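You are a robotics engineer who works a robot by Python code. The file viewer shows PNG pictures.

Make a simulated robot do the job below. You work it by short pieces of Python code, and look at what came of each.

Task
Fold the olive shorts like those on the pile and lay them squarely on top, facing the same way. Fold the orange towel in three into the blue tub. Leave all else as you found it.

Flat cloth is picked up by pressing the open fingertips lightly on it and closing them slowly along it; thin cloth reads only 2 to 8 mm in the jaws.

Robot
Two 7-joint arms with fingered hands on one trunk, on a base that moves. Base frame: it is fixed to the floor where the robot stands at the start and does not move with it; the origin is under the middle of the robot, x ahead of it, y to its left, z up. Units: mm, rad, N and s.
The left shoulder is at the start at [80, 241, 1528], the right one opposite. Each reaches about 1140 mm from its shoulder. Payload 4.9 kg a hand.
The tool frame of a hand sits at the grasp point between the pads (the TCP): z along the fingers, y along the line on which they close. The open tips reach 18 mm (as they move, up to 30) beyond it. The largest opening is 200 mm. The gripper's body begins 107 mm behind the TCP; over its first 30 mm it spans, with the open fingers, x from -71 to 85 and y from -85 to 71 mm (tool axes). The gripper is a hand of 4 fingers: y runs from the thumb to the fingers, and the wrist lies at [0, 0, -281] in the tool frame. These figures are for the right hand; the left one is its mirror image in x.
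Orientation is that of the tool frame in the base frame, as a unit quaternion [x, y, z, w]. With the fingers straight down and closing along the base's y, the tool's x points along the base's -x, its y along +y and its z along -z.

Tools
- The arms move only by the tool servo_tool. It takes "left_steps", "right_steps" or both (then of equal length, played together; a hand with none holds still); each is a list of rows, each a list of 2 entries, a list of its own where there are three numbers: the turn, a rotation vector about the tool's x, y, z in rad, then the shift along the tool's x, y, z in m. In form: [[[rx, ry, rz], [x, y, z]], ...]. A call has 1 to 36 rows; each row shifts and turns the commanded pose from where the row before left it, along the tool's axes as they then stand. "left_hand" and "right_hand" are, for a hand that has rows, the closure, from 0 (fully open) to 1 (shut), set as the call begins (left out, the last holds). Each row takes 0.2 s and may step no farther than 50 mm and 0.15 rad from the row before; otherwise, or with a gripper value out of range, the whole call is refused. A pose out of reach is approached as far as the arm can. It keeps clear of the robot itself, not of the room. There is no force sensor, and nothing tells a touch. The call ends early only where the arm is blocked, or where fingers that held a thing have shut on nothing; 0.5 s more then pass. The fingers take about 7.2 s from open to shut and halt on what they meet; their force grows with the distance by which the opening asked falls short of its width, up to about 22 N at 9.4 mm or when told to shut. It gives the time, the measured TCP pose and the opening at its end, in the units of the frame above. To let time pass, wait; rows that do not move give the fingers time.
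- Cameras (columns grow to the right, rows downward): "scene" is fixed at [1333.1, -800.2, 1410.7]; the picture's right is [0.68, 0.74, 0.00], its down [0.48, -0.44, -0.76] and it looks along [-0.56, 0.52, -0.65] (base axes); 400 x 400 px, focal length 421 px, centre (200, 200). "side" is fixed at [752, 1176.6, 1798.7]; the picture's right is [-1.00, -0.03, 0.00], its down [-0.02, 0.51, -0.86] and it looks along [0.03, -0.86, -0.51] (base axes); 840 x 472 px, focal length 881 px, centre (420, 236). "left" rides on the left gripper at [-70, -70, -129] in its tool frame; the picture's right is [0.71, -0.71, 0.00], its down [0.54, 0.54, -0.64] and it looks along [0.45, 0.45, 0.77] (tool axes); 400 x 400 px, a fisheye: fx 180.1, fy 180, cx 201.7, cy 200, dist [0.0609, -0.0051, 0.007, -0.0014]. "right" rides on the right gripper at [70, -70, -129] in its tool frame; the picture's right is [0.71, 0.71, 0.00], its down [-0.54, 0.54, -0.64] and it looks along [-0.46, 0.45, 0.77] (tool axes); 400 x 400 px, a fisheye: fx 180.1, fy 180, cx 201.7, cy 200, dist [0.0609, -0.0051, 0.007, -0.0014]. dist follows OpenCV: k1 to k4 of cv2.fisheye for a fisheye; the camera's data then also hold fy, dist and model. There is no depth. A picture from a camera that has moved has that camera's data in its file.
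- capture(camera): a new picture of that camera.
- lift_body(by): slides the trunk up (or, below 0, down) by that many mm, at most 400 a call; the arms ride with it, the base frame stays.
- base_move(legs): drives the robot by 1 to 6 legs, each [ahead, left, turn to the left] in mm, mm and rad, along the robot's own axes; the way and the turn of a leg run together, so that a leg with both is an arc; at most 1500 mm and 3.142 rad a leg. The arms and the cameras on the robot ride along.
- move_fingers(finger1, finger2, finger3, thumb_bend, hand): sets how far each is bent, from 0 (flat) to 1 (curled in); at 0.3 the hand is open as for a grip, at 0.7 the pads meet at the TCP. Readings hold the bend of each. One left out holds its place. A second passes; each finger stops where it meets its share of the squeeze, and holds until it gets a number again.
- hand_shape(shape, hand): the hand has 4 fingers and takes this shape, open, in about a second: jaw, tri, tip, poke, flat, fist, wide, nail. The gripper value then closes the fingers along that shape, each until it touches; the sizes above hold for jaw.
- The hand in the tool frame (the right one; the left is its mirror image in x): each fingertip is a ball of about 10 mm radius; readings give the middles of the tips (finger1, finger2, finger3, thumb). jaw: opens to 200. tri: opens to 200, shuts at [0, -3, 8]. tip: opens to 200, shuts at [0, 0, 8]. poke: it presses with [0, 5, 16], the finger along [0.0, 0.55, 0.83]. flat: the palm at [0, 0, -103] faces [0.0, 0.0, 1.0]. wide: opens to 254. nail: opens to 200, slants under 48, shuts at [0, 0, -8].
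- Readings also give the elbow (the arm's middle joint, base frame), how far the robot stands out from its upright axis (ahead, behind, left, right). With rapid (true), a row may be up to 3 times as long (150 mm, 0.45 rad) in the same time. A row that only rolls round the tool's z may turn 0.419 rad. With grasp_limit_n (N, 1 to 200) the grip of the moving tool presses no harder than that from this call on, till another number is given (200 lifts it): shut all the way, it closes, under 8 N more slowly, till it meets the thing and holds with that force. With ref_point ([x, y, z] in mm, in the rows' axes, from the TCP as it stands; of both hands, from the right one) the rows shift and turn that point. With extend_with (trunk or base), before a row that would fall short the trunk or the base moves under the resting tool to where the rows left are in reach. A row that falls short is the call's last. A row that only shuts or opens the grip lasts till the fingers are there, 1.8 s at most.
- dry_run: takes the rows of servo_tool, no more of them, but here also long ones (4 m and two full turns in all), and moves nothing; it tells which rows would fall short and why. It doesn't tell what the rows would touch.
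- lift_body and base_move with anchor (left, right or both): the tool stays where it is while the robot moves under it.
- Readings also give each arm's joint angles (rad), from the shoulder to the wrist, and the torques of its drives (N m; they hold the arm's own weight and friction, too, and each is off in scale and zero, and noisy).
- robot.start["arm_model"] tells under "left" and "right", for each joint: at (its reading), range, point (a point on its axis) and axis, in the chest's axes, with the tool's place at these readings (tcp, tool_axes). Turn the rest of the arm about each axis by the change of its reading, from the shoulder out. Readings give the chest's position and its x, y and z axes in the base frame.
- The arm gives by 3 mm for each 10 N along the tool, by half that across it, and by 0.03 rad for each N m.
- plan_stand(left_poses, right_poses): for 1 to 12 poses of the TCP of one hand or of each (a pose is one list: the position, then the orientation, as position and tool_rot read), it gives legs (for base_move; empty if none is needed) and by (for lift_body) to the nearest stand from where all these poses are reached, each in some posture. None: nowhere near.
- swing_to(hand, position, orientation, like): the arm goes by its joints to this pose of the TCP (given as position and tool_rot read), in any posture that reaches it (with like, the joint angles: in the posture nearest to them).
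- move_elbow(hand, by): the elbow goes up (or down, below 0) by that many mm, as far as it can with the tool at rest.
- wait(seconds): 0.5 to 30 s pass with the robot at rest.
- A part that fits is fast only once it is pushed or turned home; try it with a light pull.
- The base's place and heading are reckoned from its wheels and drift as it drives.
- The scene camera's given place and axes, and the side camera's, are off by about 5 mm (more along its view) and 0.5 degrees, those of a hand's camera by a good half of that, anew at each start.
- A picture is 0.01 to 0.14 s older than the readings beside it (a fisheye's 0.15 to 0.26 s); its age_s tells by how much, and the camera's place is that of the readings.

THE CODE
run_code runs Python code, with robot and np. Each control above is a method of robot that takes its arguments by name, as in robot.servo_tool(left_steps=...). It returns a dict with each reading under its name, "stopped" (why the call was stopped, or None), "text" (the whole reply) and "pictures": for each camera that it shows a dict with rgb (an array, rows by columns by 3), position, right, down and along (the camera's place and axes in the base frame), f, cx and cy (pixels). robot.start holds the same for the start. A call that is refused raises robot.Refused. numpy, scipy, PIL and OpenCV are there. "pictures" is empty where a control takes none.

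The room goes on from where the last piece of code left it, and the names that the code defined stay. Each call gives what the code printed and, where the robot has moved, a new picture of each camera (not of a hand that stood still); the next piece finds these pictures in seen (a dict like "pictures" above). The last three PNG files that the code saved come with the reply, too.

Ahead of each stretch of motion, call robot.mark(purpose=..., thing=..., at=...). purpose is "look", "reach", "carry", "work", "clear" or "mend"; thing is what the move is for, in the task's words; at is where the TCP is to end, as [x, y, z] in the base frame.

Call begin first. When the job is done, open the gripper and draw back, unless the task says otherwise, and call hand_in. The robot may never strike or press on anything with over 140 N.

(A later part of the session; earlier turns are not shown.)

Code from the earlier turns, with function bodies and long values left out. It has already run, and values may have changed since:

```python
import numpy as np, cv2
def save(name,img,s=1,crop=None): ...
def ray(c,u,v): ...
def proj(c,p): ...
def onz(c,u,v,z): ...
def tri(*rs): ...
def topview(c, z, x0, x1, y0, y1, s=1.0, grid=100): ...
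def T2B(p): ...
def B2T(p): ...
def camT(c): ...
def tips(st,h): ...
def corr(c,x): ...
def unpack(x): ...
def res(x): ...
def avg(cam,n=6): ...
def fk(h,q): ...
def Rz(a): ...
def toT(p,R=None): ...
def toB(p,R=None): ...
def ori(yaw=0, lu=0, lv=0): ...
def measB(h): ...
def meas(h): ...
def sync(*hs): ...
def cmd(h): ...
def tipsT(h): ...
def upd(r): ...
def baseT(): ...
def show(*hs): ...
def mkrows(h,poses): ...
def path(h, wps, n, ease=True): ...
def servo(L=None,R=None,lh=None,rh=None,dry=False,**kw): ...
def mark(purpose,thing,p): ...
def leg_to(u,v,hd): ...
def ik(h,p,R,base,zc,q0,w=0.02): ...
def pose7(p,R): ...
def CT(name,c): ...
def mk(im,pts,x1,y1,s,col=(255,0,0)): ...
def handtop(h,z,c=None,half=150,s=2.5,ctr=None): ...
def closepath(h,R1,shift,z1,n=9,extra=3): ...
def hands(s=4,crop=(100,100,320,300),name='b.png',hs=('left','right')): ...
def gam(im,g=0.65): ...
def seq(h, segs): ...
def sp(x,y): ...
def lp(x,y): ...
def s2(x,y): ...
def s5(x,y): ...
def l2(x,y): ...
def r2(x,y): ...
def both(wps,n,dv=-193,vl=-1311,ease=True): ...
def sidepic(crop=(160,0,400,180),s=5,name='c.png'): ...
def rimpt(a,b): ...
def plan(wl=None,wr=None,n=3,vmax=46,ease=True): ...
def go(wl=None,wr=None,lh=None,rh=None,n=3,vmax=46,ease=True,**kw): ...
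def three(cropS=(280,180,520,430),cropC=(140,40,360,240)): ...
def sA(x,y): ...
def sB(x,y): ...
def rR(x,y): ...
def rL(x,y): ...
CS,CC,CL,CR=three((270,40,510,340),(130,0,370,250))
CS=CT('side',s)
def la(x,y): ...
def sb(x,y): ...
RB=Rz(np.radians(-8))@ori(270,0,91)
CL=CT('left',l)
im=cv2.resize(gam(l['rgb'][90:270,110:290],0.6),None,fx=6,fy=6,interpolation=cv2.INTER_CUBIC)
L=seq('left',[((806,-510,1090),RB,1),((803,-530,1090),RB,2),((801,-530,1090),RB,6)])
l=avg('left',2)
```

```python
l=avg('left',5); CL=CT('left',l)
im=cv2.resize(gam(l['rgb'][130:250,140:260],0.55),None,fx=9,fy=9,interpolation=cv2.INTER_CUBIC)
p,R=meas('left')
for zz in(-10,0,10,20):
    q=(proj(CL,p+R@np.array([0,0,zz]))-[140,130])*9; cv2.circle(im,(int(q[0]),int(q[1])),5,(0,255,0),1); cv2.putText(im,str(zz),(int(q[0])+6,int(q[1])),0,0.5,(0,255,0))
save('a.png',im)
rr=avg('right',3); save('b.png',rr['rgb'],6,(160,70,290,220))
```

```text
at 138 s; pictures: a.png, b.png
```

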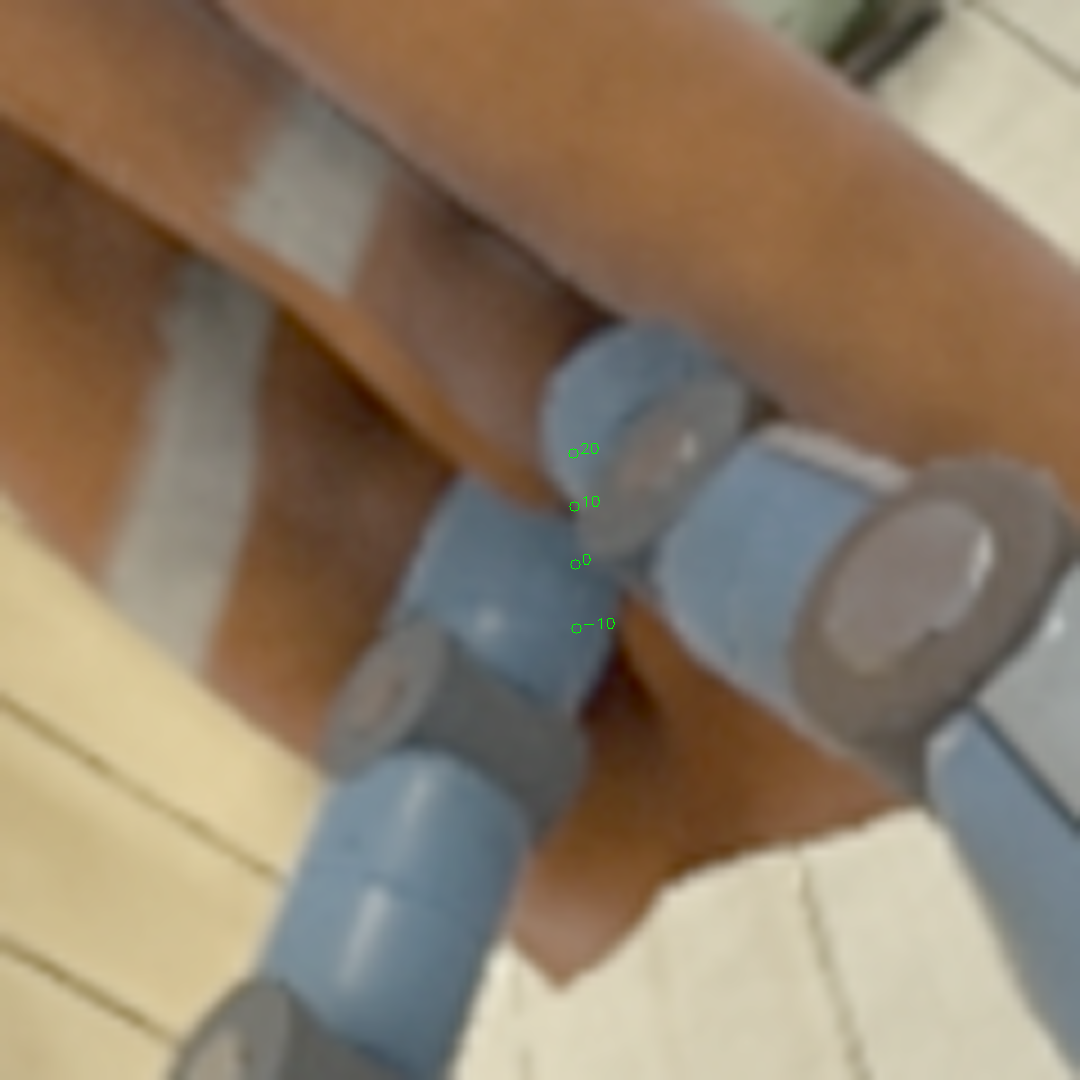

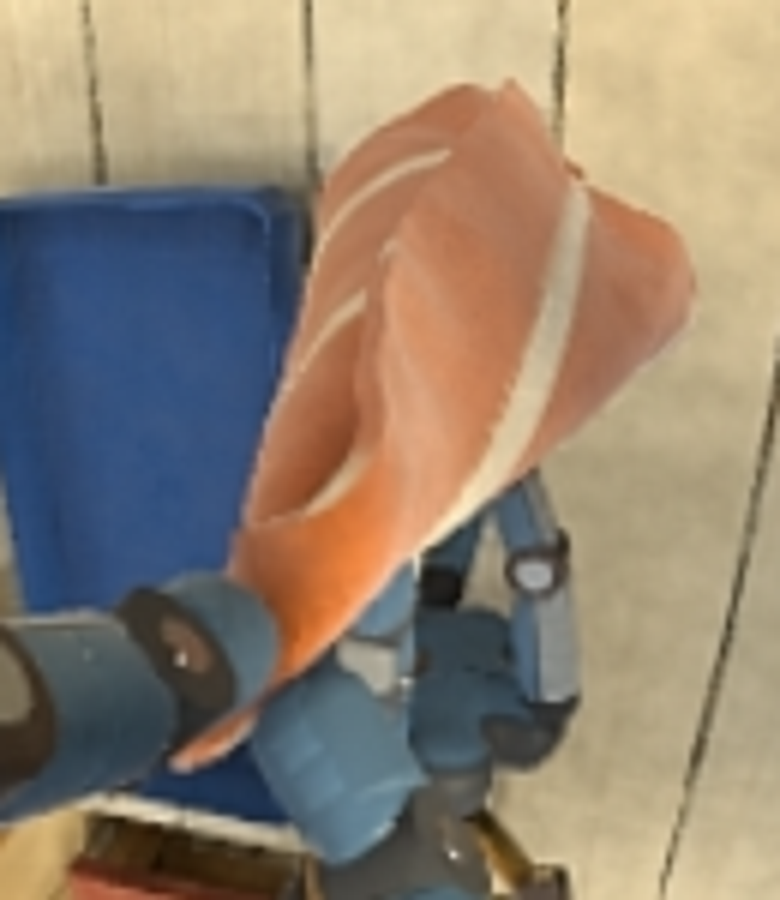

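```python
mark('work','orange towel',(720,-275,1262))
wl=[((790,-455,1105),Rz(np.radians(-6))@ori(270,-2,70)),((755,-350,1170),Rz(np.radians(-3))@ori(270,-6,38)),((720,-278,1262),ori(270,-10,6))]
wr=[((775,-555,1305),ori(42,-18,0)),((745,-530,1282),ori(42,-14,0)),((720,-513,1262),ori(42,-10,0))]
L,R=plan(wl,wr,18); print([int(np.linalg.norm((a+A[:,2]*10)-(b+B[:,2]*9))) for (a,A),(b,B) in zip(L,R)])
r=go(wl,wr,n=18); show()
CS,CC,CL,CR=three((270,40,510,380),(130,0,370,250))
```

```text
[226, 224, 222, 219, 217, 215, 212, 210, 209, 209, 210, 212, 215, 218, 222, 226, 230, 233]
left T [ 719.22 -277.21 1263.  ] err [-0.78  0.79  1.  ] rot err 0.005 open 0.0 q [0.909, 1.799, -1.307, 2.375, 1.742, -1.466, 1.508] elbow [ 594.5   160.33 1521.  ]
   tips(tool) [5.3, 6.5, 10.8] [-0.1, -8.2, 11.6] tipsT [ 727.58 -272.98 1253.05] [ 713.21 -278.56 1250.2 ] tq [0.62, 24.83, 12.65, -5.22, -0.56, 0.03, 0.21]
right T [ 719.56 -511.9  1262.4 ] err [-0.44  1.1   0.4 ] rot err 0.005 open 0.0 q [0.82, 1.836, -1.333, 2.347, 1.744, -1.546, -0.74] elbow [ 619.25 -924.41 1535.  ]
   tips(tool) [1.1, 12.8, 9.9] [0.0, -8.1, 8.7] tipsT [ 712.11 -503.07 1251.01] [ 726.42 -517.93 1254.79] tq [0.23, 21.18, 7.39, -1.79, -0.32, 0.27, -0.17]
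t 143.2 base [ 213.86 -396.05] -0.03 deg chest z 1408.4
at 148 s; pictures: scene, right, left, side, a.png, b.png, c.png
```

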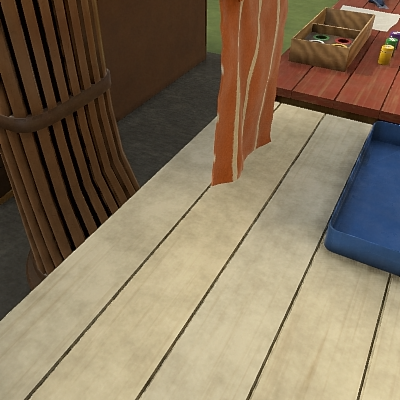

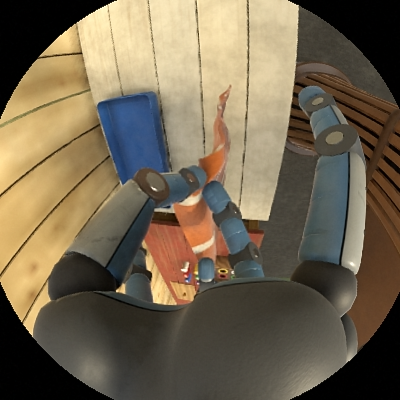

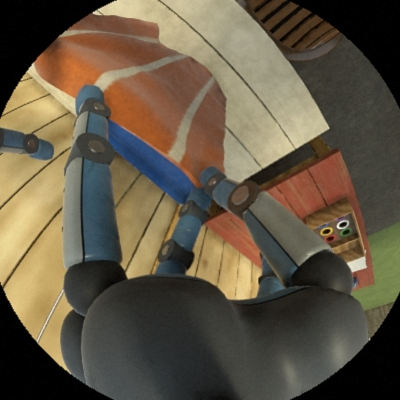

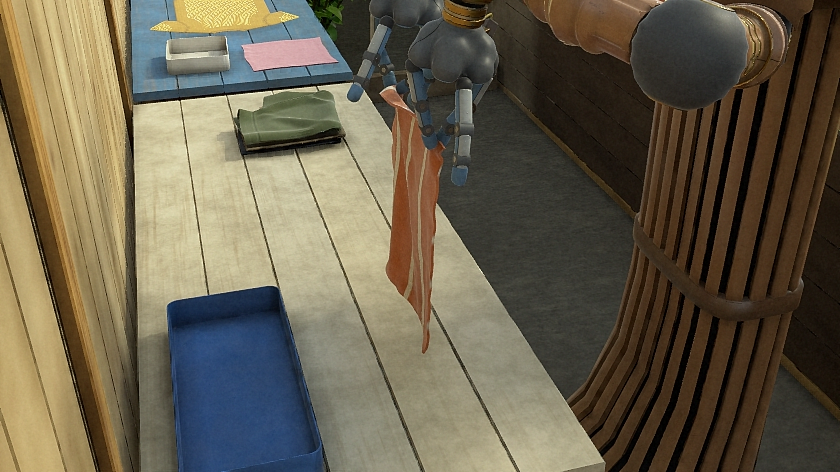

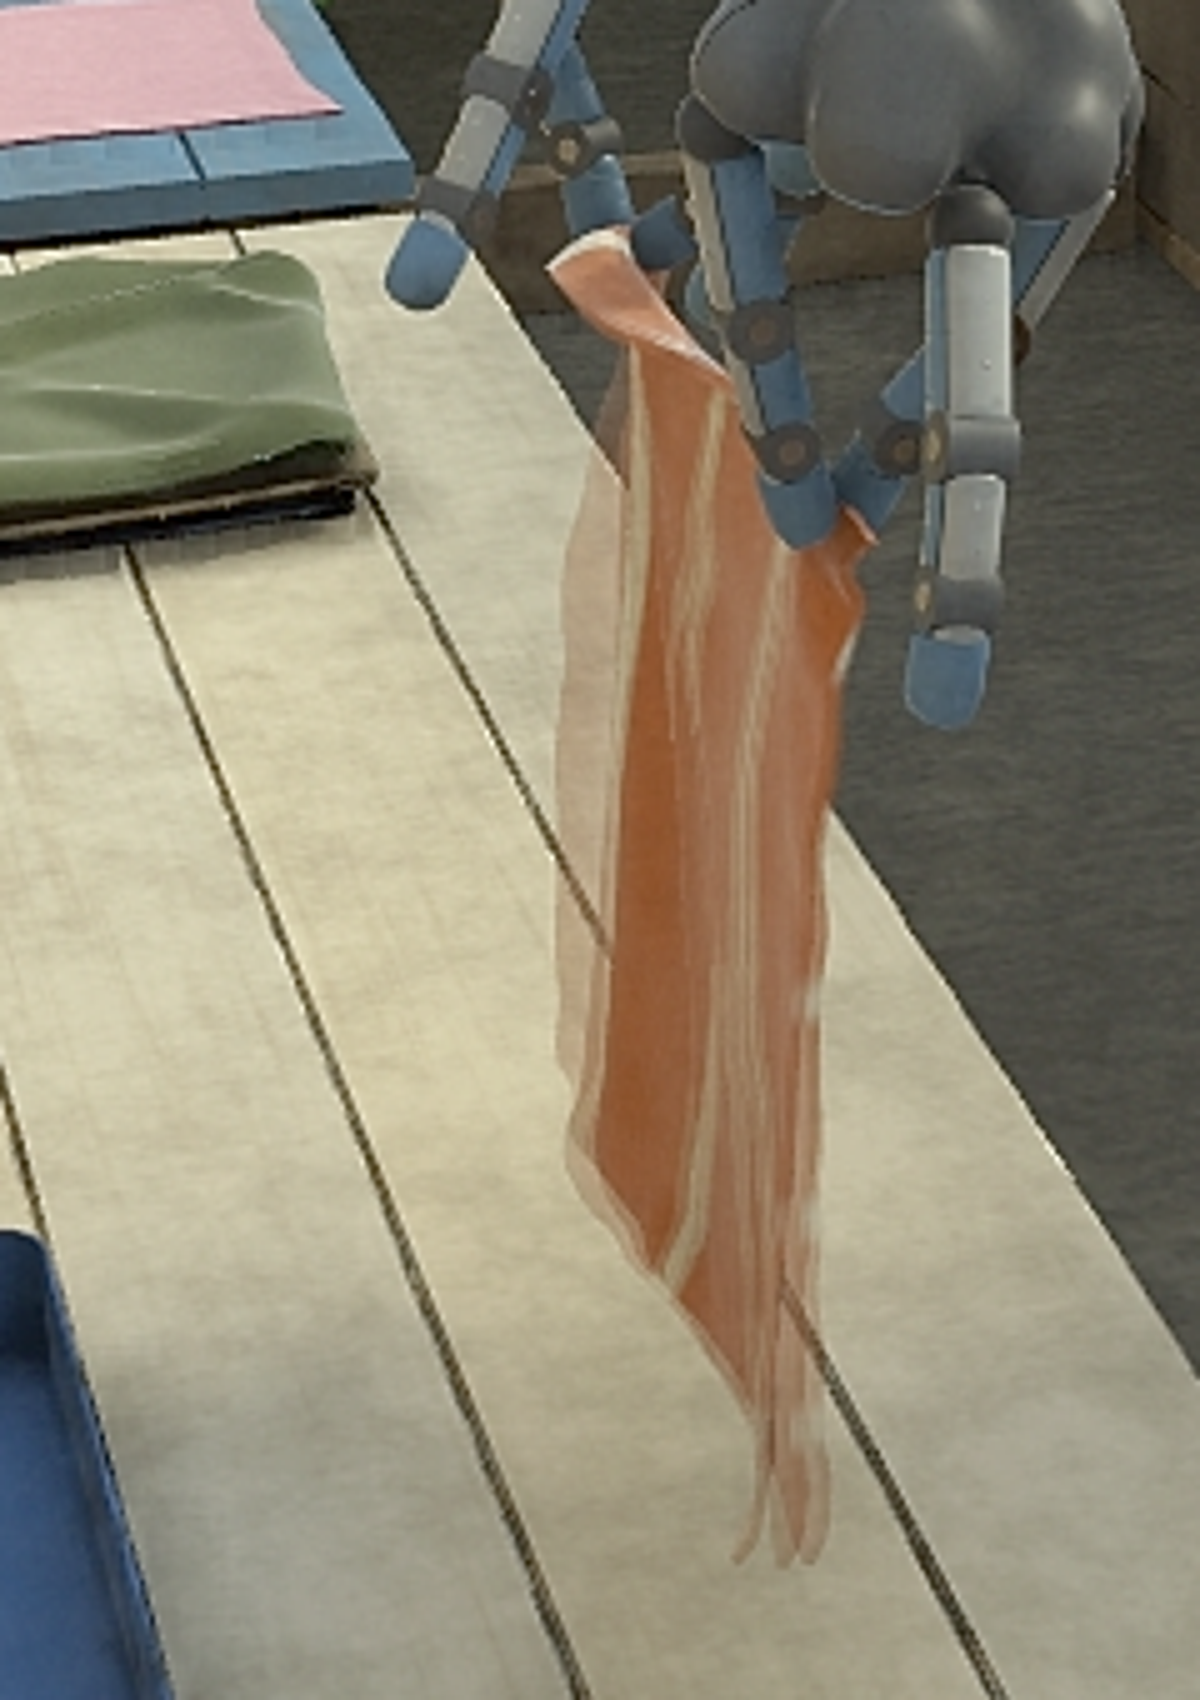

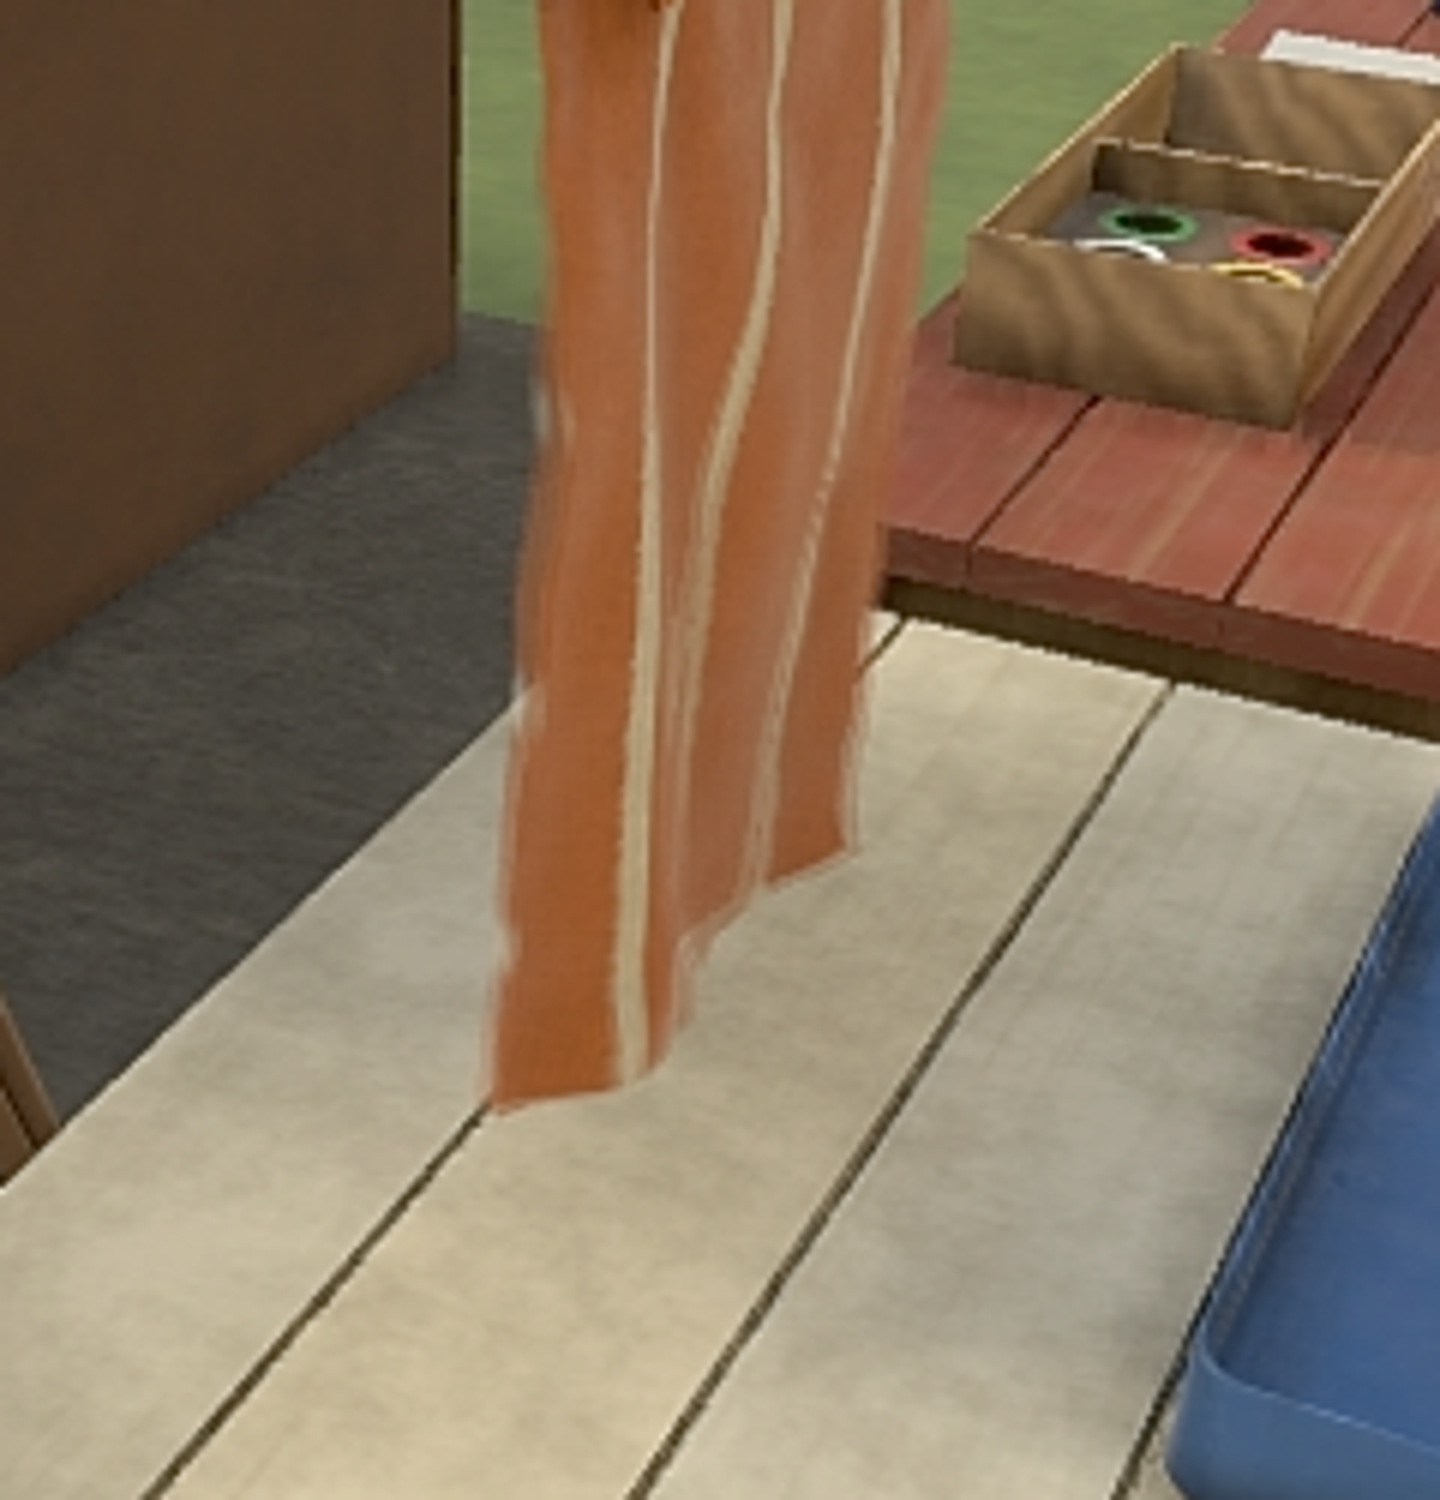

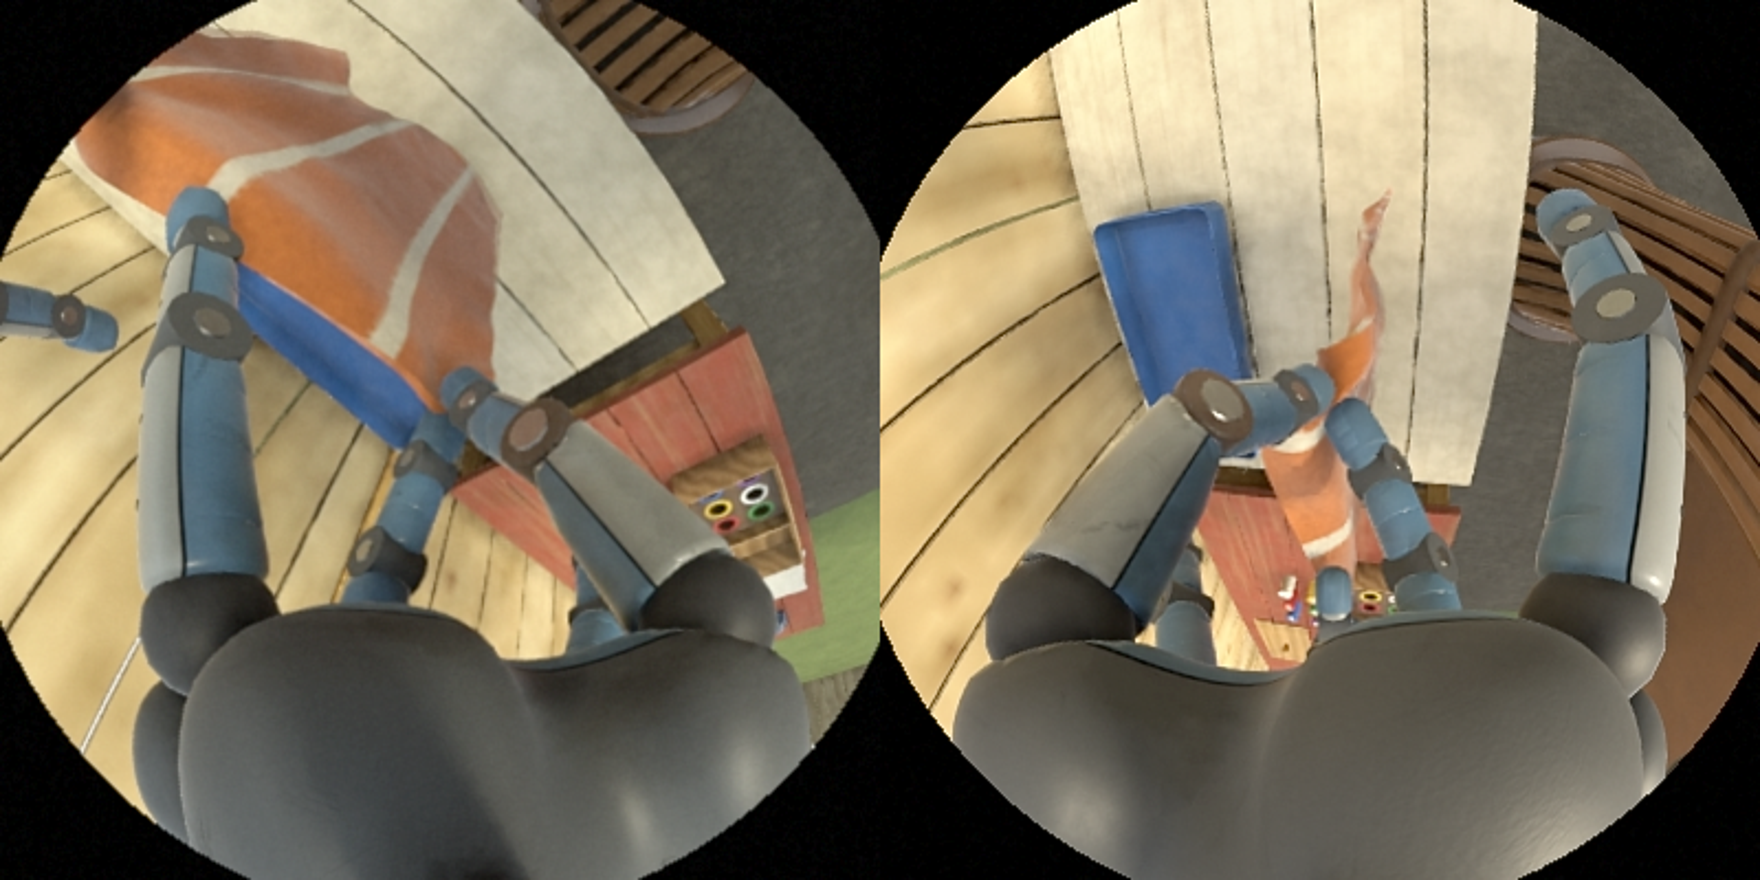

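```python
mark('work','orange towel',(605,-430,1262))
r=upd(robot.base_move(legs=[leg_to(100,-314,0)])); sync(); show()
def snap():
    c={n:robot.capture(camera=n)['pictures'][n] for n in('side','scene','left','right')}
    return c,{n:CT(n,v) for n,v in c.items()}
def views(cropS=(300,80,560,420),cropC=(130,0,370,250),sS=4,sC=5):
    c,C=snap()
    save('a.png',gam(c['side']['rgb'],0.8),sS,cropS); save('b.png',gam(c['scene']['rgb'],0.8),sC,cropC); save('c.png',gam(np.hstack([c['left']['rgb'],c['right']['rgb']]),0.8),2.2)
    return C
C=views()
```

```text
left T [ 598.14 -192.44 1263.1 ] err [0. 0. 0.] rot err 0.000 open 0.0 q [0.909, 1.798, -1.309, 2.372, 1.742, -1.466, 1.503] elbow [ 472.27  244.42 1520.  ]
   tips(tool) [5.3, 6.5, 10.8] [-0.1, -8.2, 11.6] tipsT [ 606.48 -188.23 1253.11] [ 592.11 -193.86 1250.32] tq [0.25, 24.5, 12.68, -5.08, -0.55, 0.2, 0.18]
right T [ 598.52 -427.03 1262.6 ] err [0. 0. 0.] rot err 0.000 open 0.0 q [0.815, 1.836, -1.335, 2.344, 1.745, -1.548, -0.74] elbow [ 501.43 -839.63 1535.  ]
   tips(tool) [1.1, 12.8, 9.9] [0.0, -8.1, 8.7] tipsT [ 591.   -418.29 1251.19] [ 605.37 -433.07 1255.  ] tq [0.69, 21.62, 8.06, -2.15, -0.46, 0.21, -0.21]
t 150.0 base [  96.89 -318.15] -0.03 deg chest z 1408.5
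at 152 s; pictures: scene, right, left, side, a.png, b.png, c.png
```

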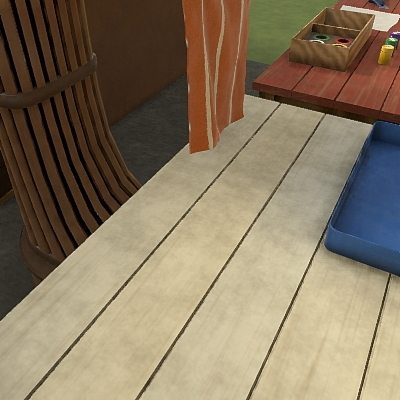

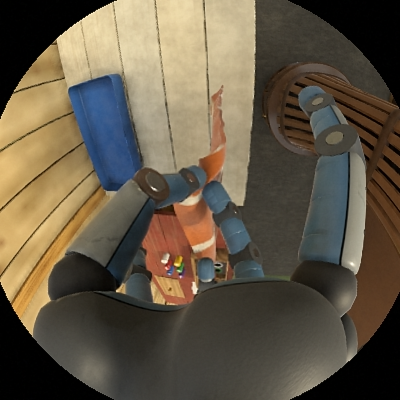

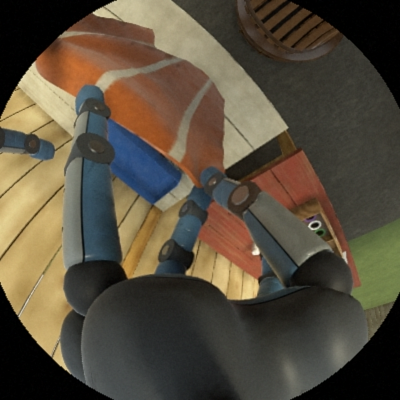

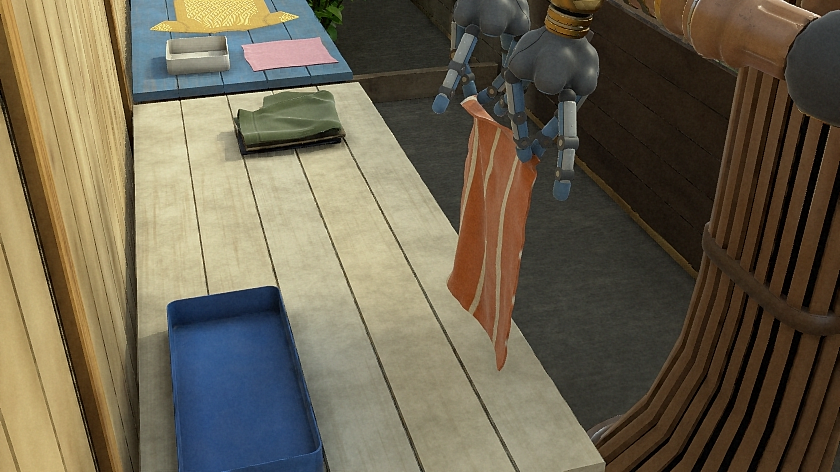

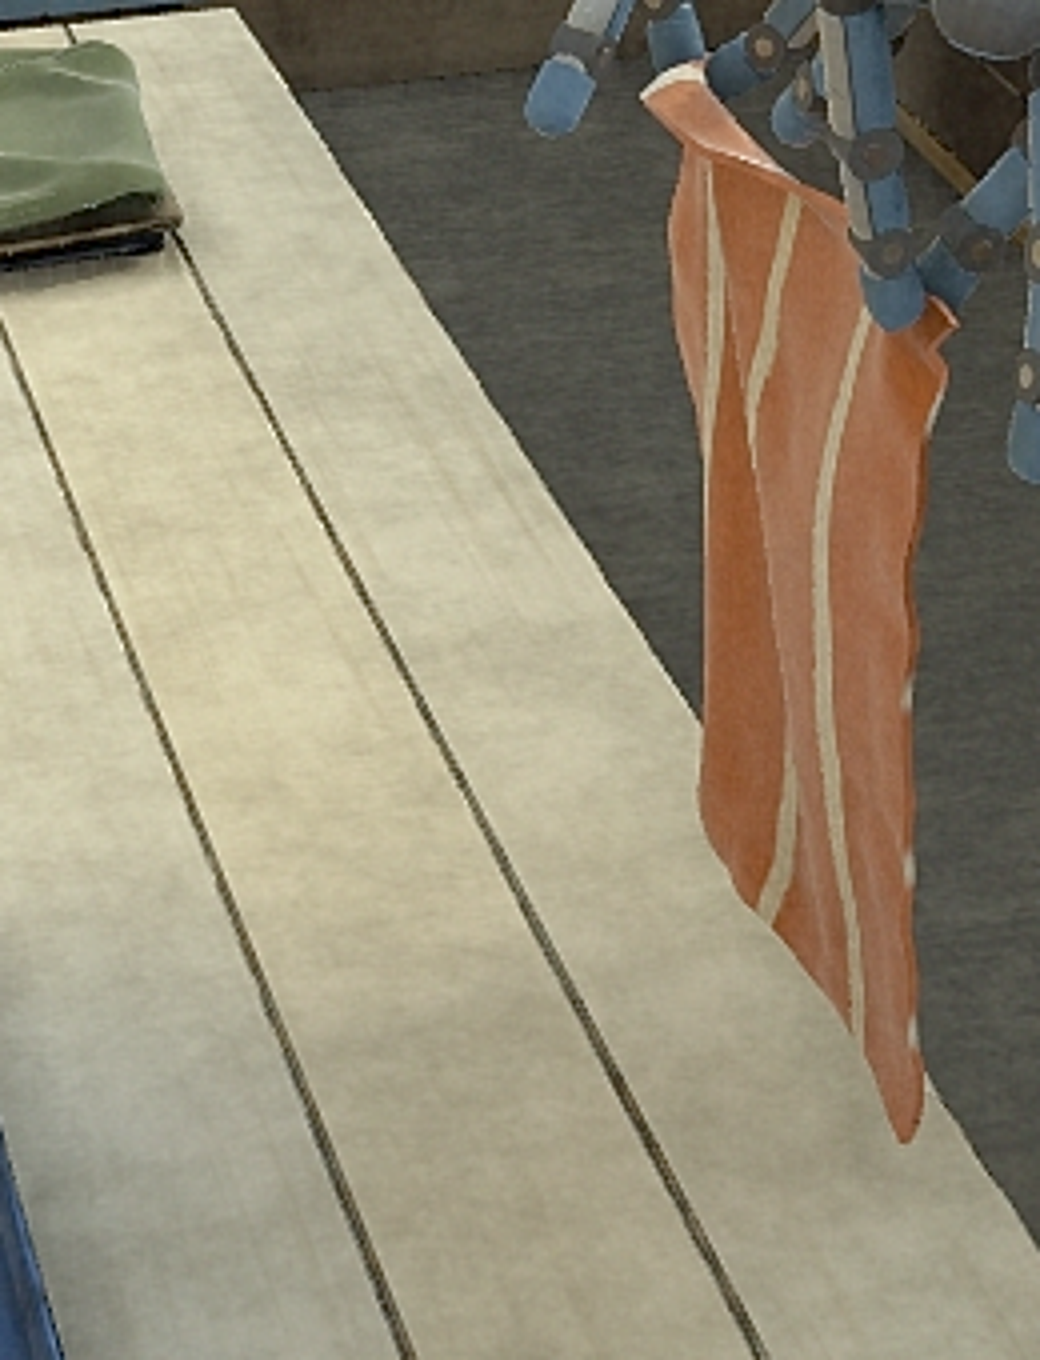

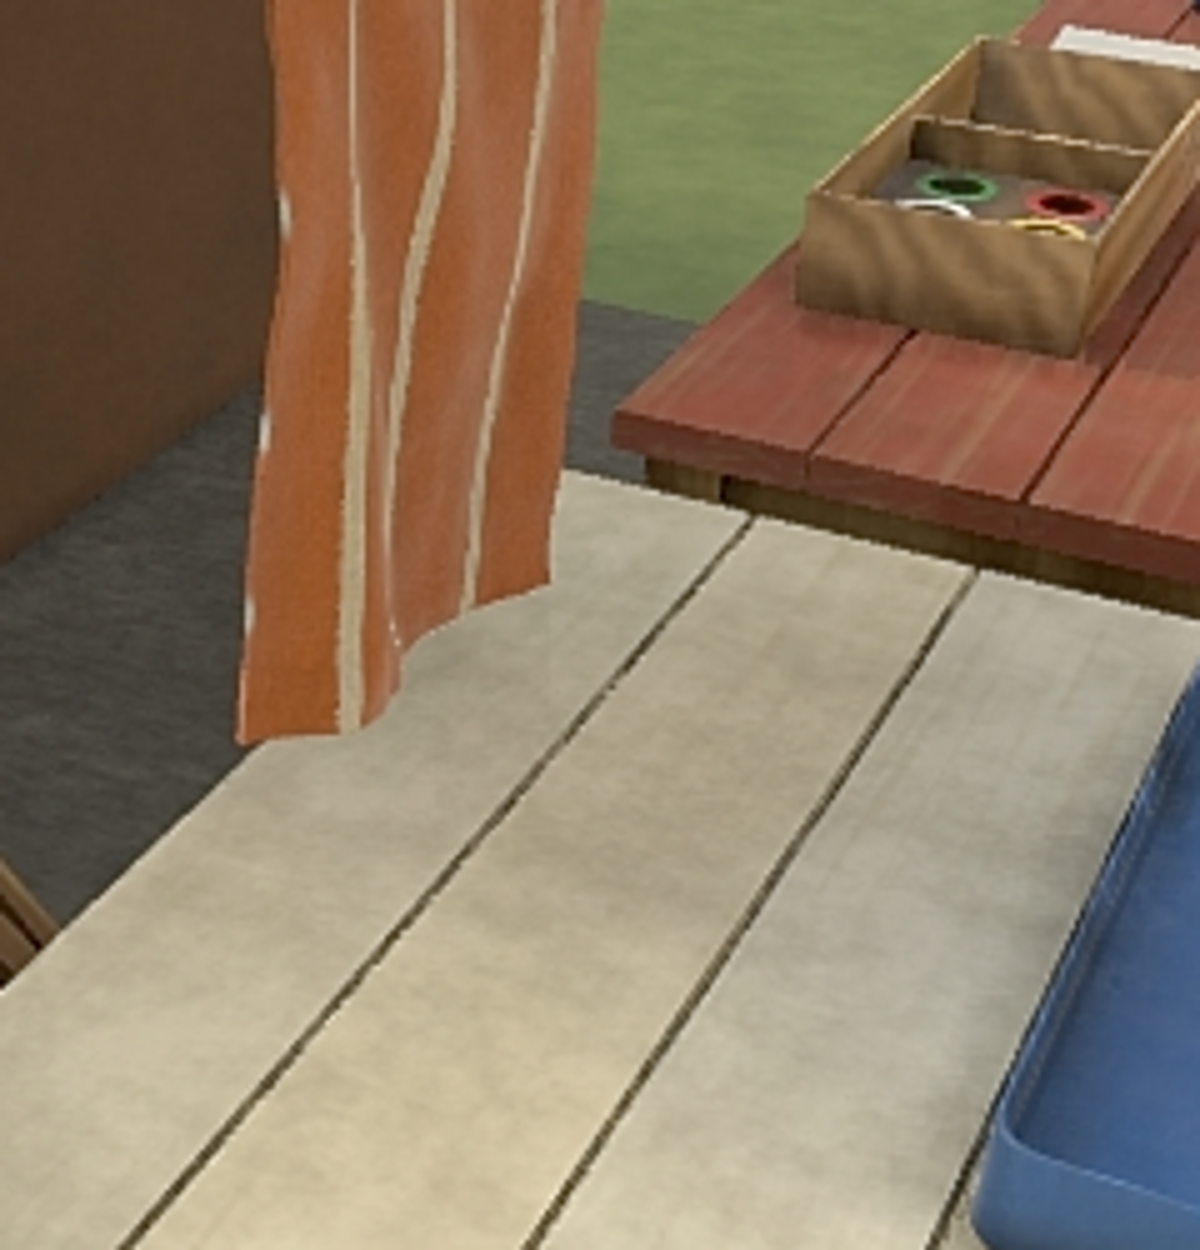

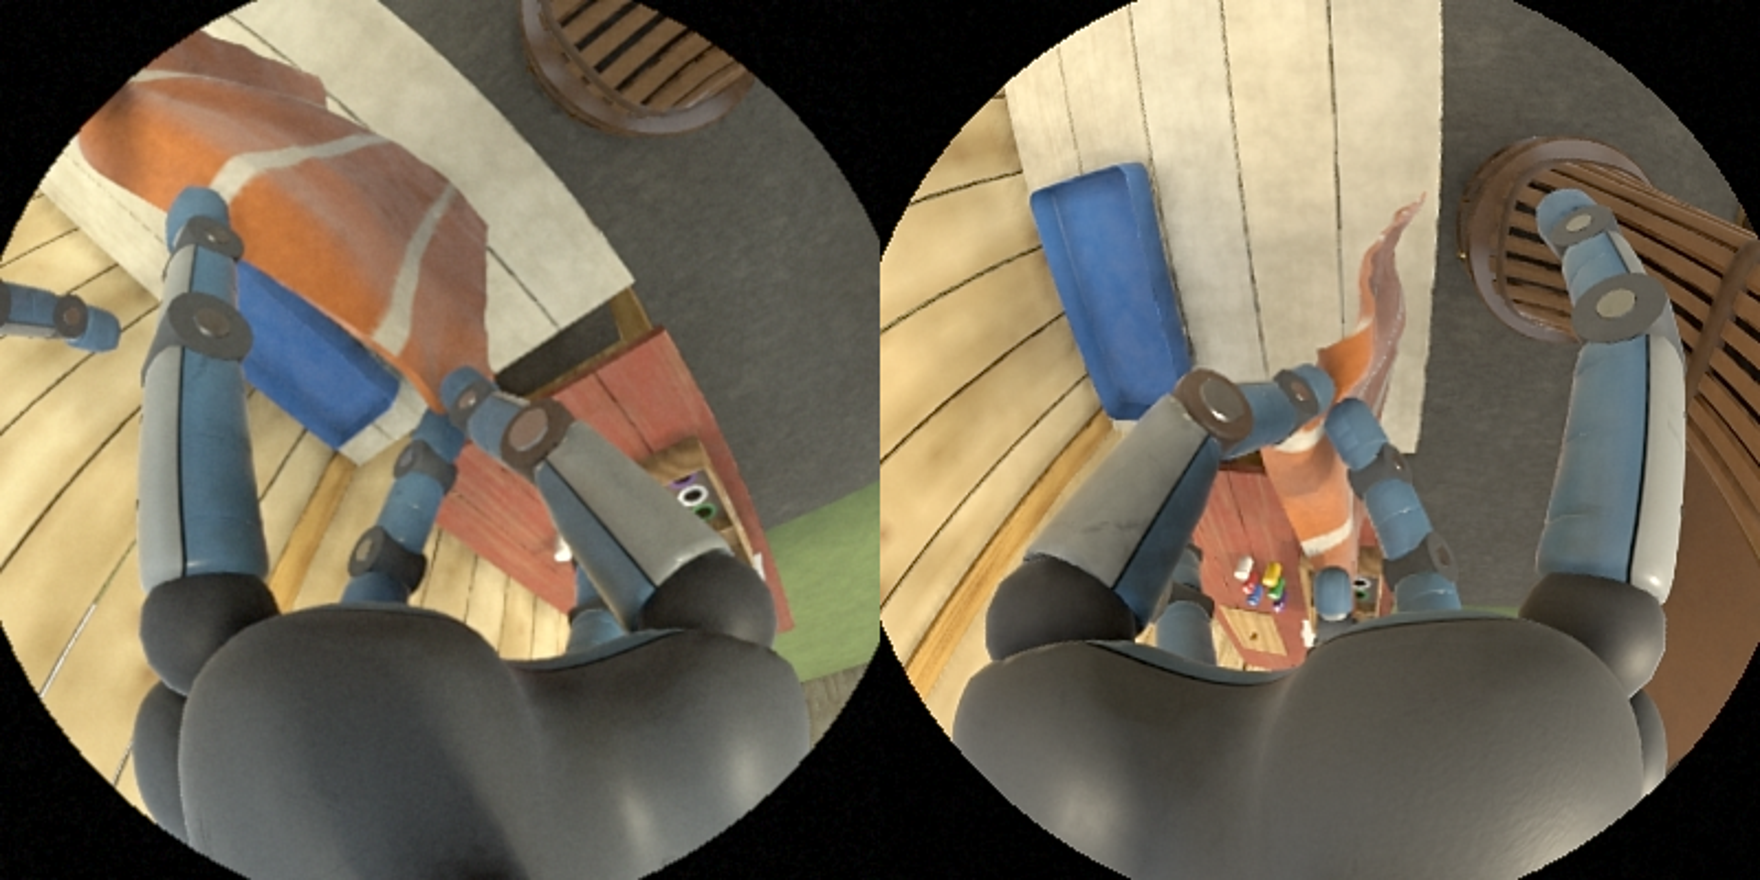

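```python
print(tri(ray(C['side'],300+905/4,80+1142/4),ray(C['scene'],130+550/5,582/5)))
def tw(wps,n,dur=0,**kw):
    return go([((u,-192,z),ori(270,pt,lv)) for u,z,pt,lv,yr in wps],[((u+dur,-430,z),ori(yr,pt,0)) for u,z,pt,lv,yr in wps],n=n,**kw)
mark('work','orange towel',(850,-430,995))
r=tw([(606,1218,-8,6,42),(662,1182,-3,6,42),(762,1084,4,6,42),(850,997,8,6,42)],22); show()
C=views((280,150,560,420),(150,0,370,250))
```

```text
(array([ 591.6 , -204.21,  839.99]), [17.9, 17.9])
left T [ 851.22 -193.02  996.5 ] err [ 1.22 -1.02 -0.5 ] rot err 0.003 open 0.0 q [0.524, 1.443, -1.703, 1.353, 1.642, -1.426, 0.817] elbow [ 580.27  112.39 1346.  ]
   tips(tool) [6.4, 6.5, 11.1] [-0.4, -7.3, 10.8] tipsT [ 856.11 -187.86  984.01] [ 842.52 -194.49  986.89] tq [1.4, 38.03, 14.95, 0.77, 0.27, -0.17, 0.25]
right T [ 851.64 -430.77  996.8 ] err [ 1.64 -0.77 -0.2 ] rot err 0.006 open 0.0 q [0.468, 1.471, -1.735, 1.335, 1.614, -1.468, -1.433] elbow [ 592.19 -719.52 1357.  ]
   tips(tool) [1.1, 12.8, 9.9] [0.0, -8.1, 8.7] tipsT [ 841.03 -421.93  988.29] [ 855.81 -436.78  987.43] tq [0.19, 34.28, 9.18, 4.58, -0.09, 0.14, -0.13]
t 158.6 base [  97.24 -318.37] -0.03 deg chest z 1408.4
at 159 s; pictures: scene, right, left, side, a.png, b.png, c.png
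```

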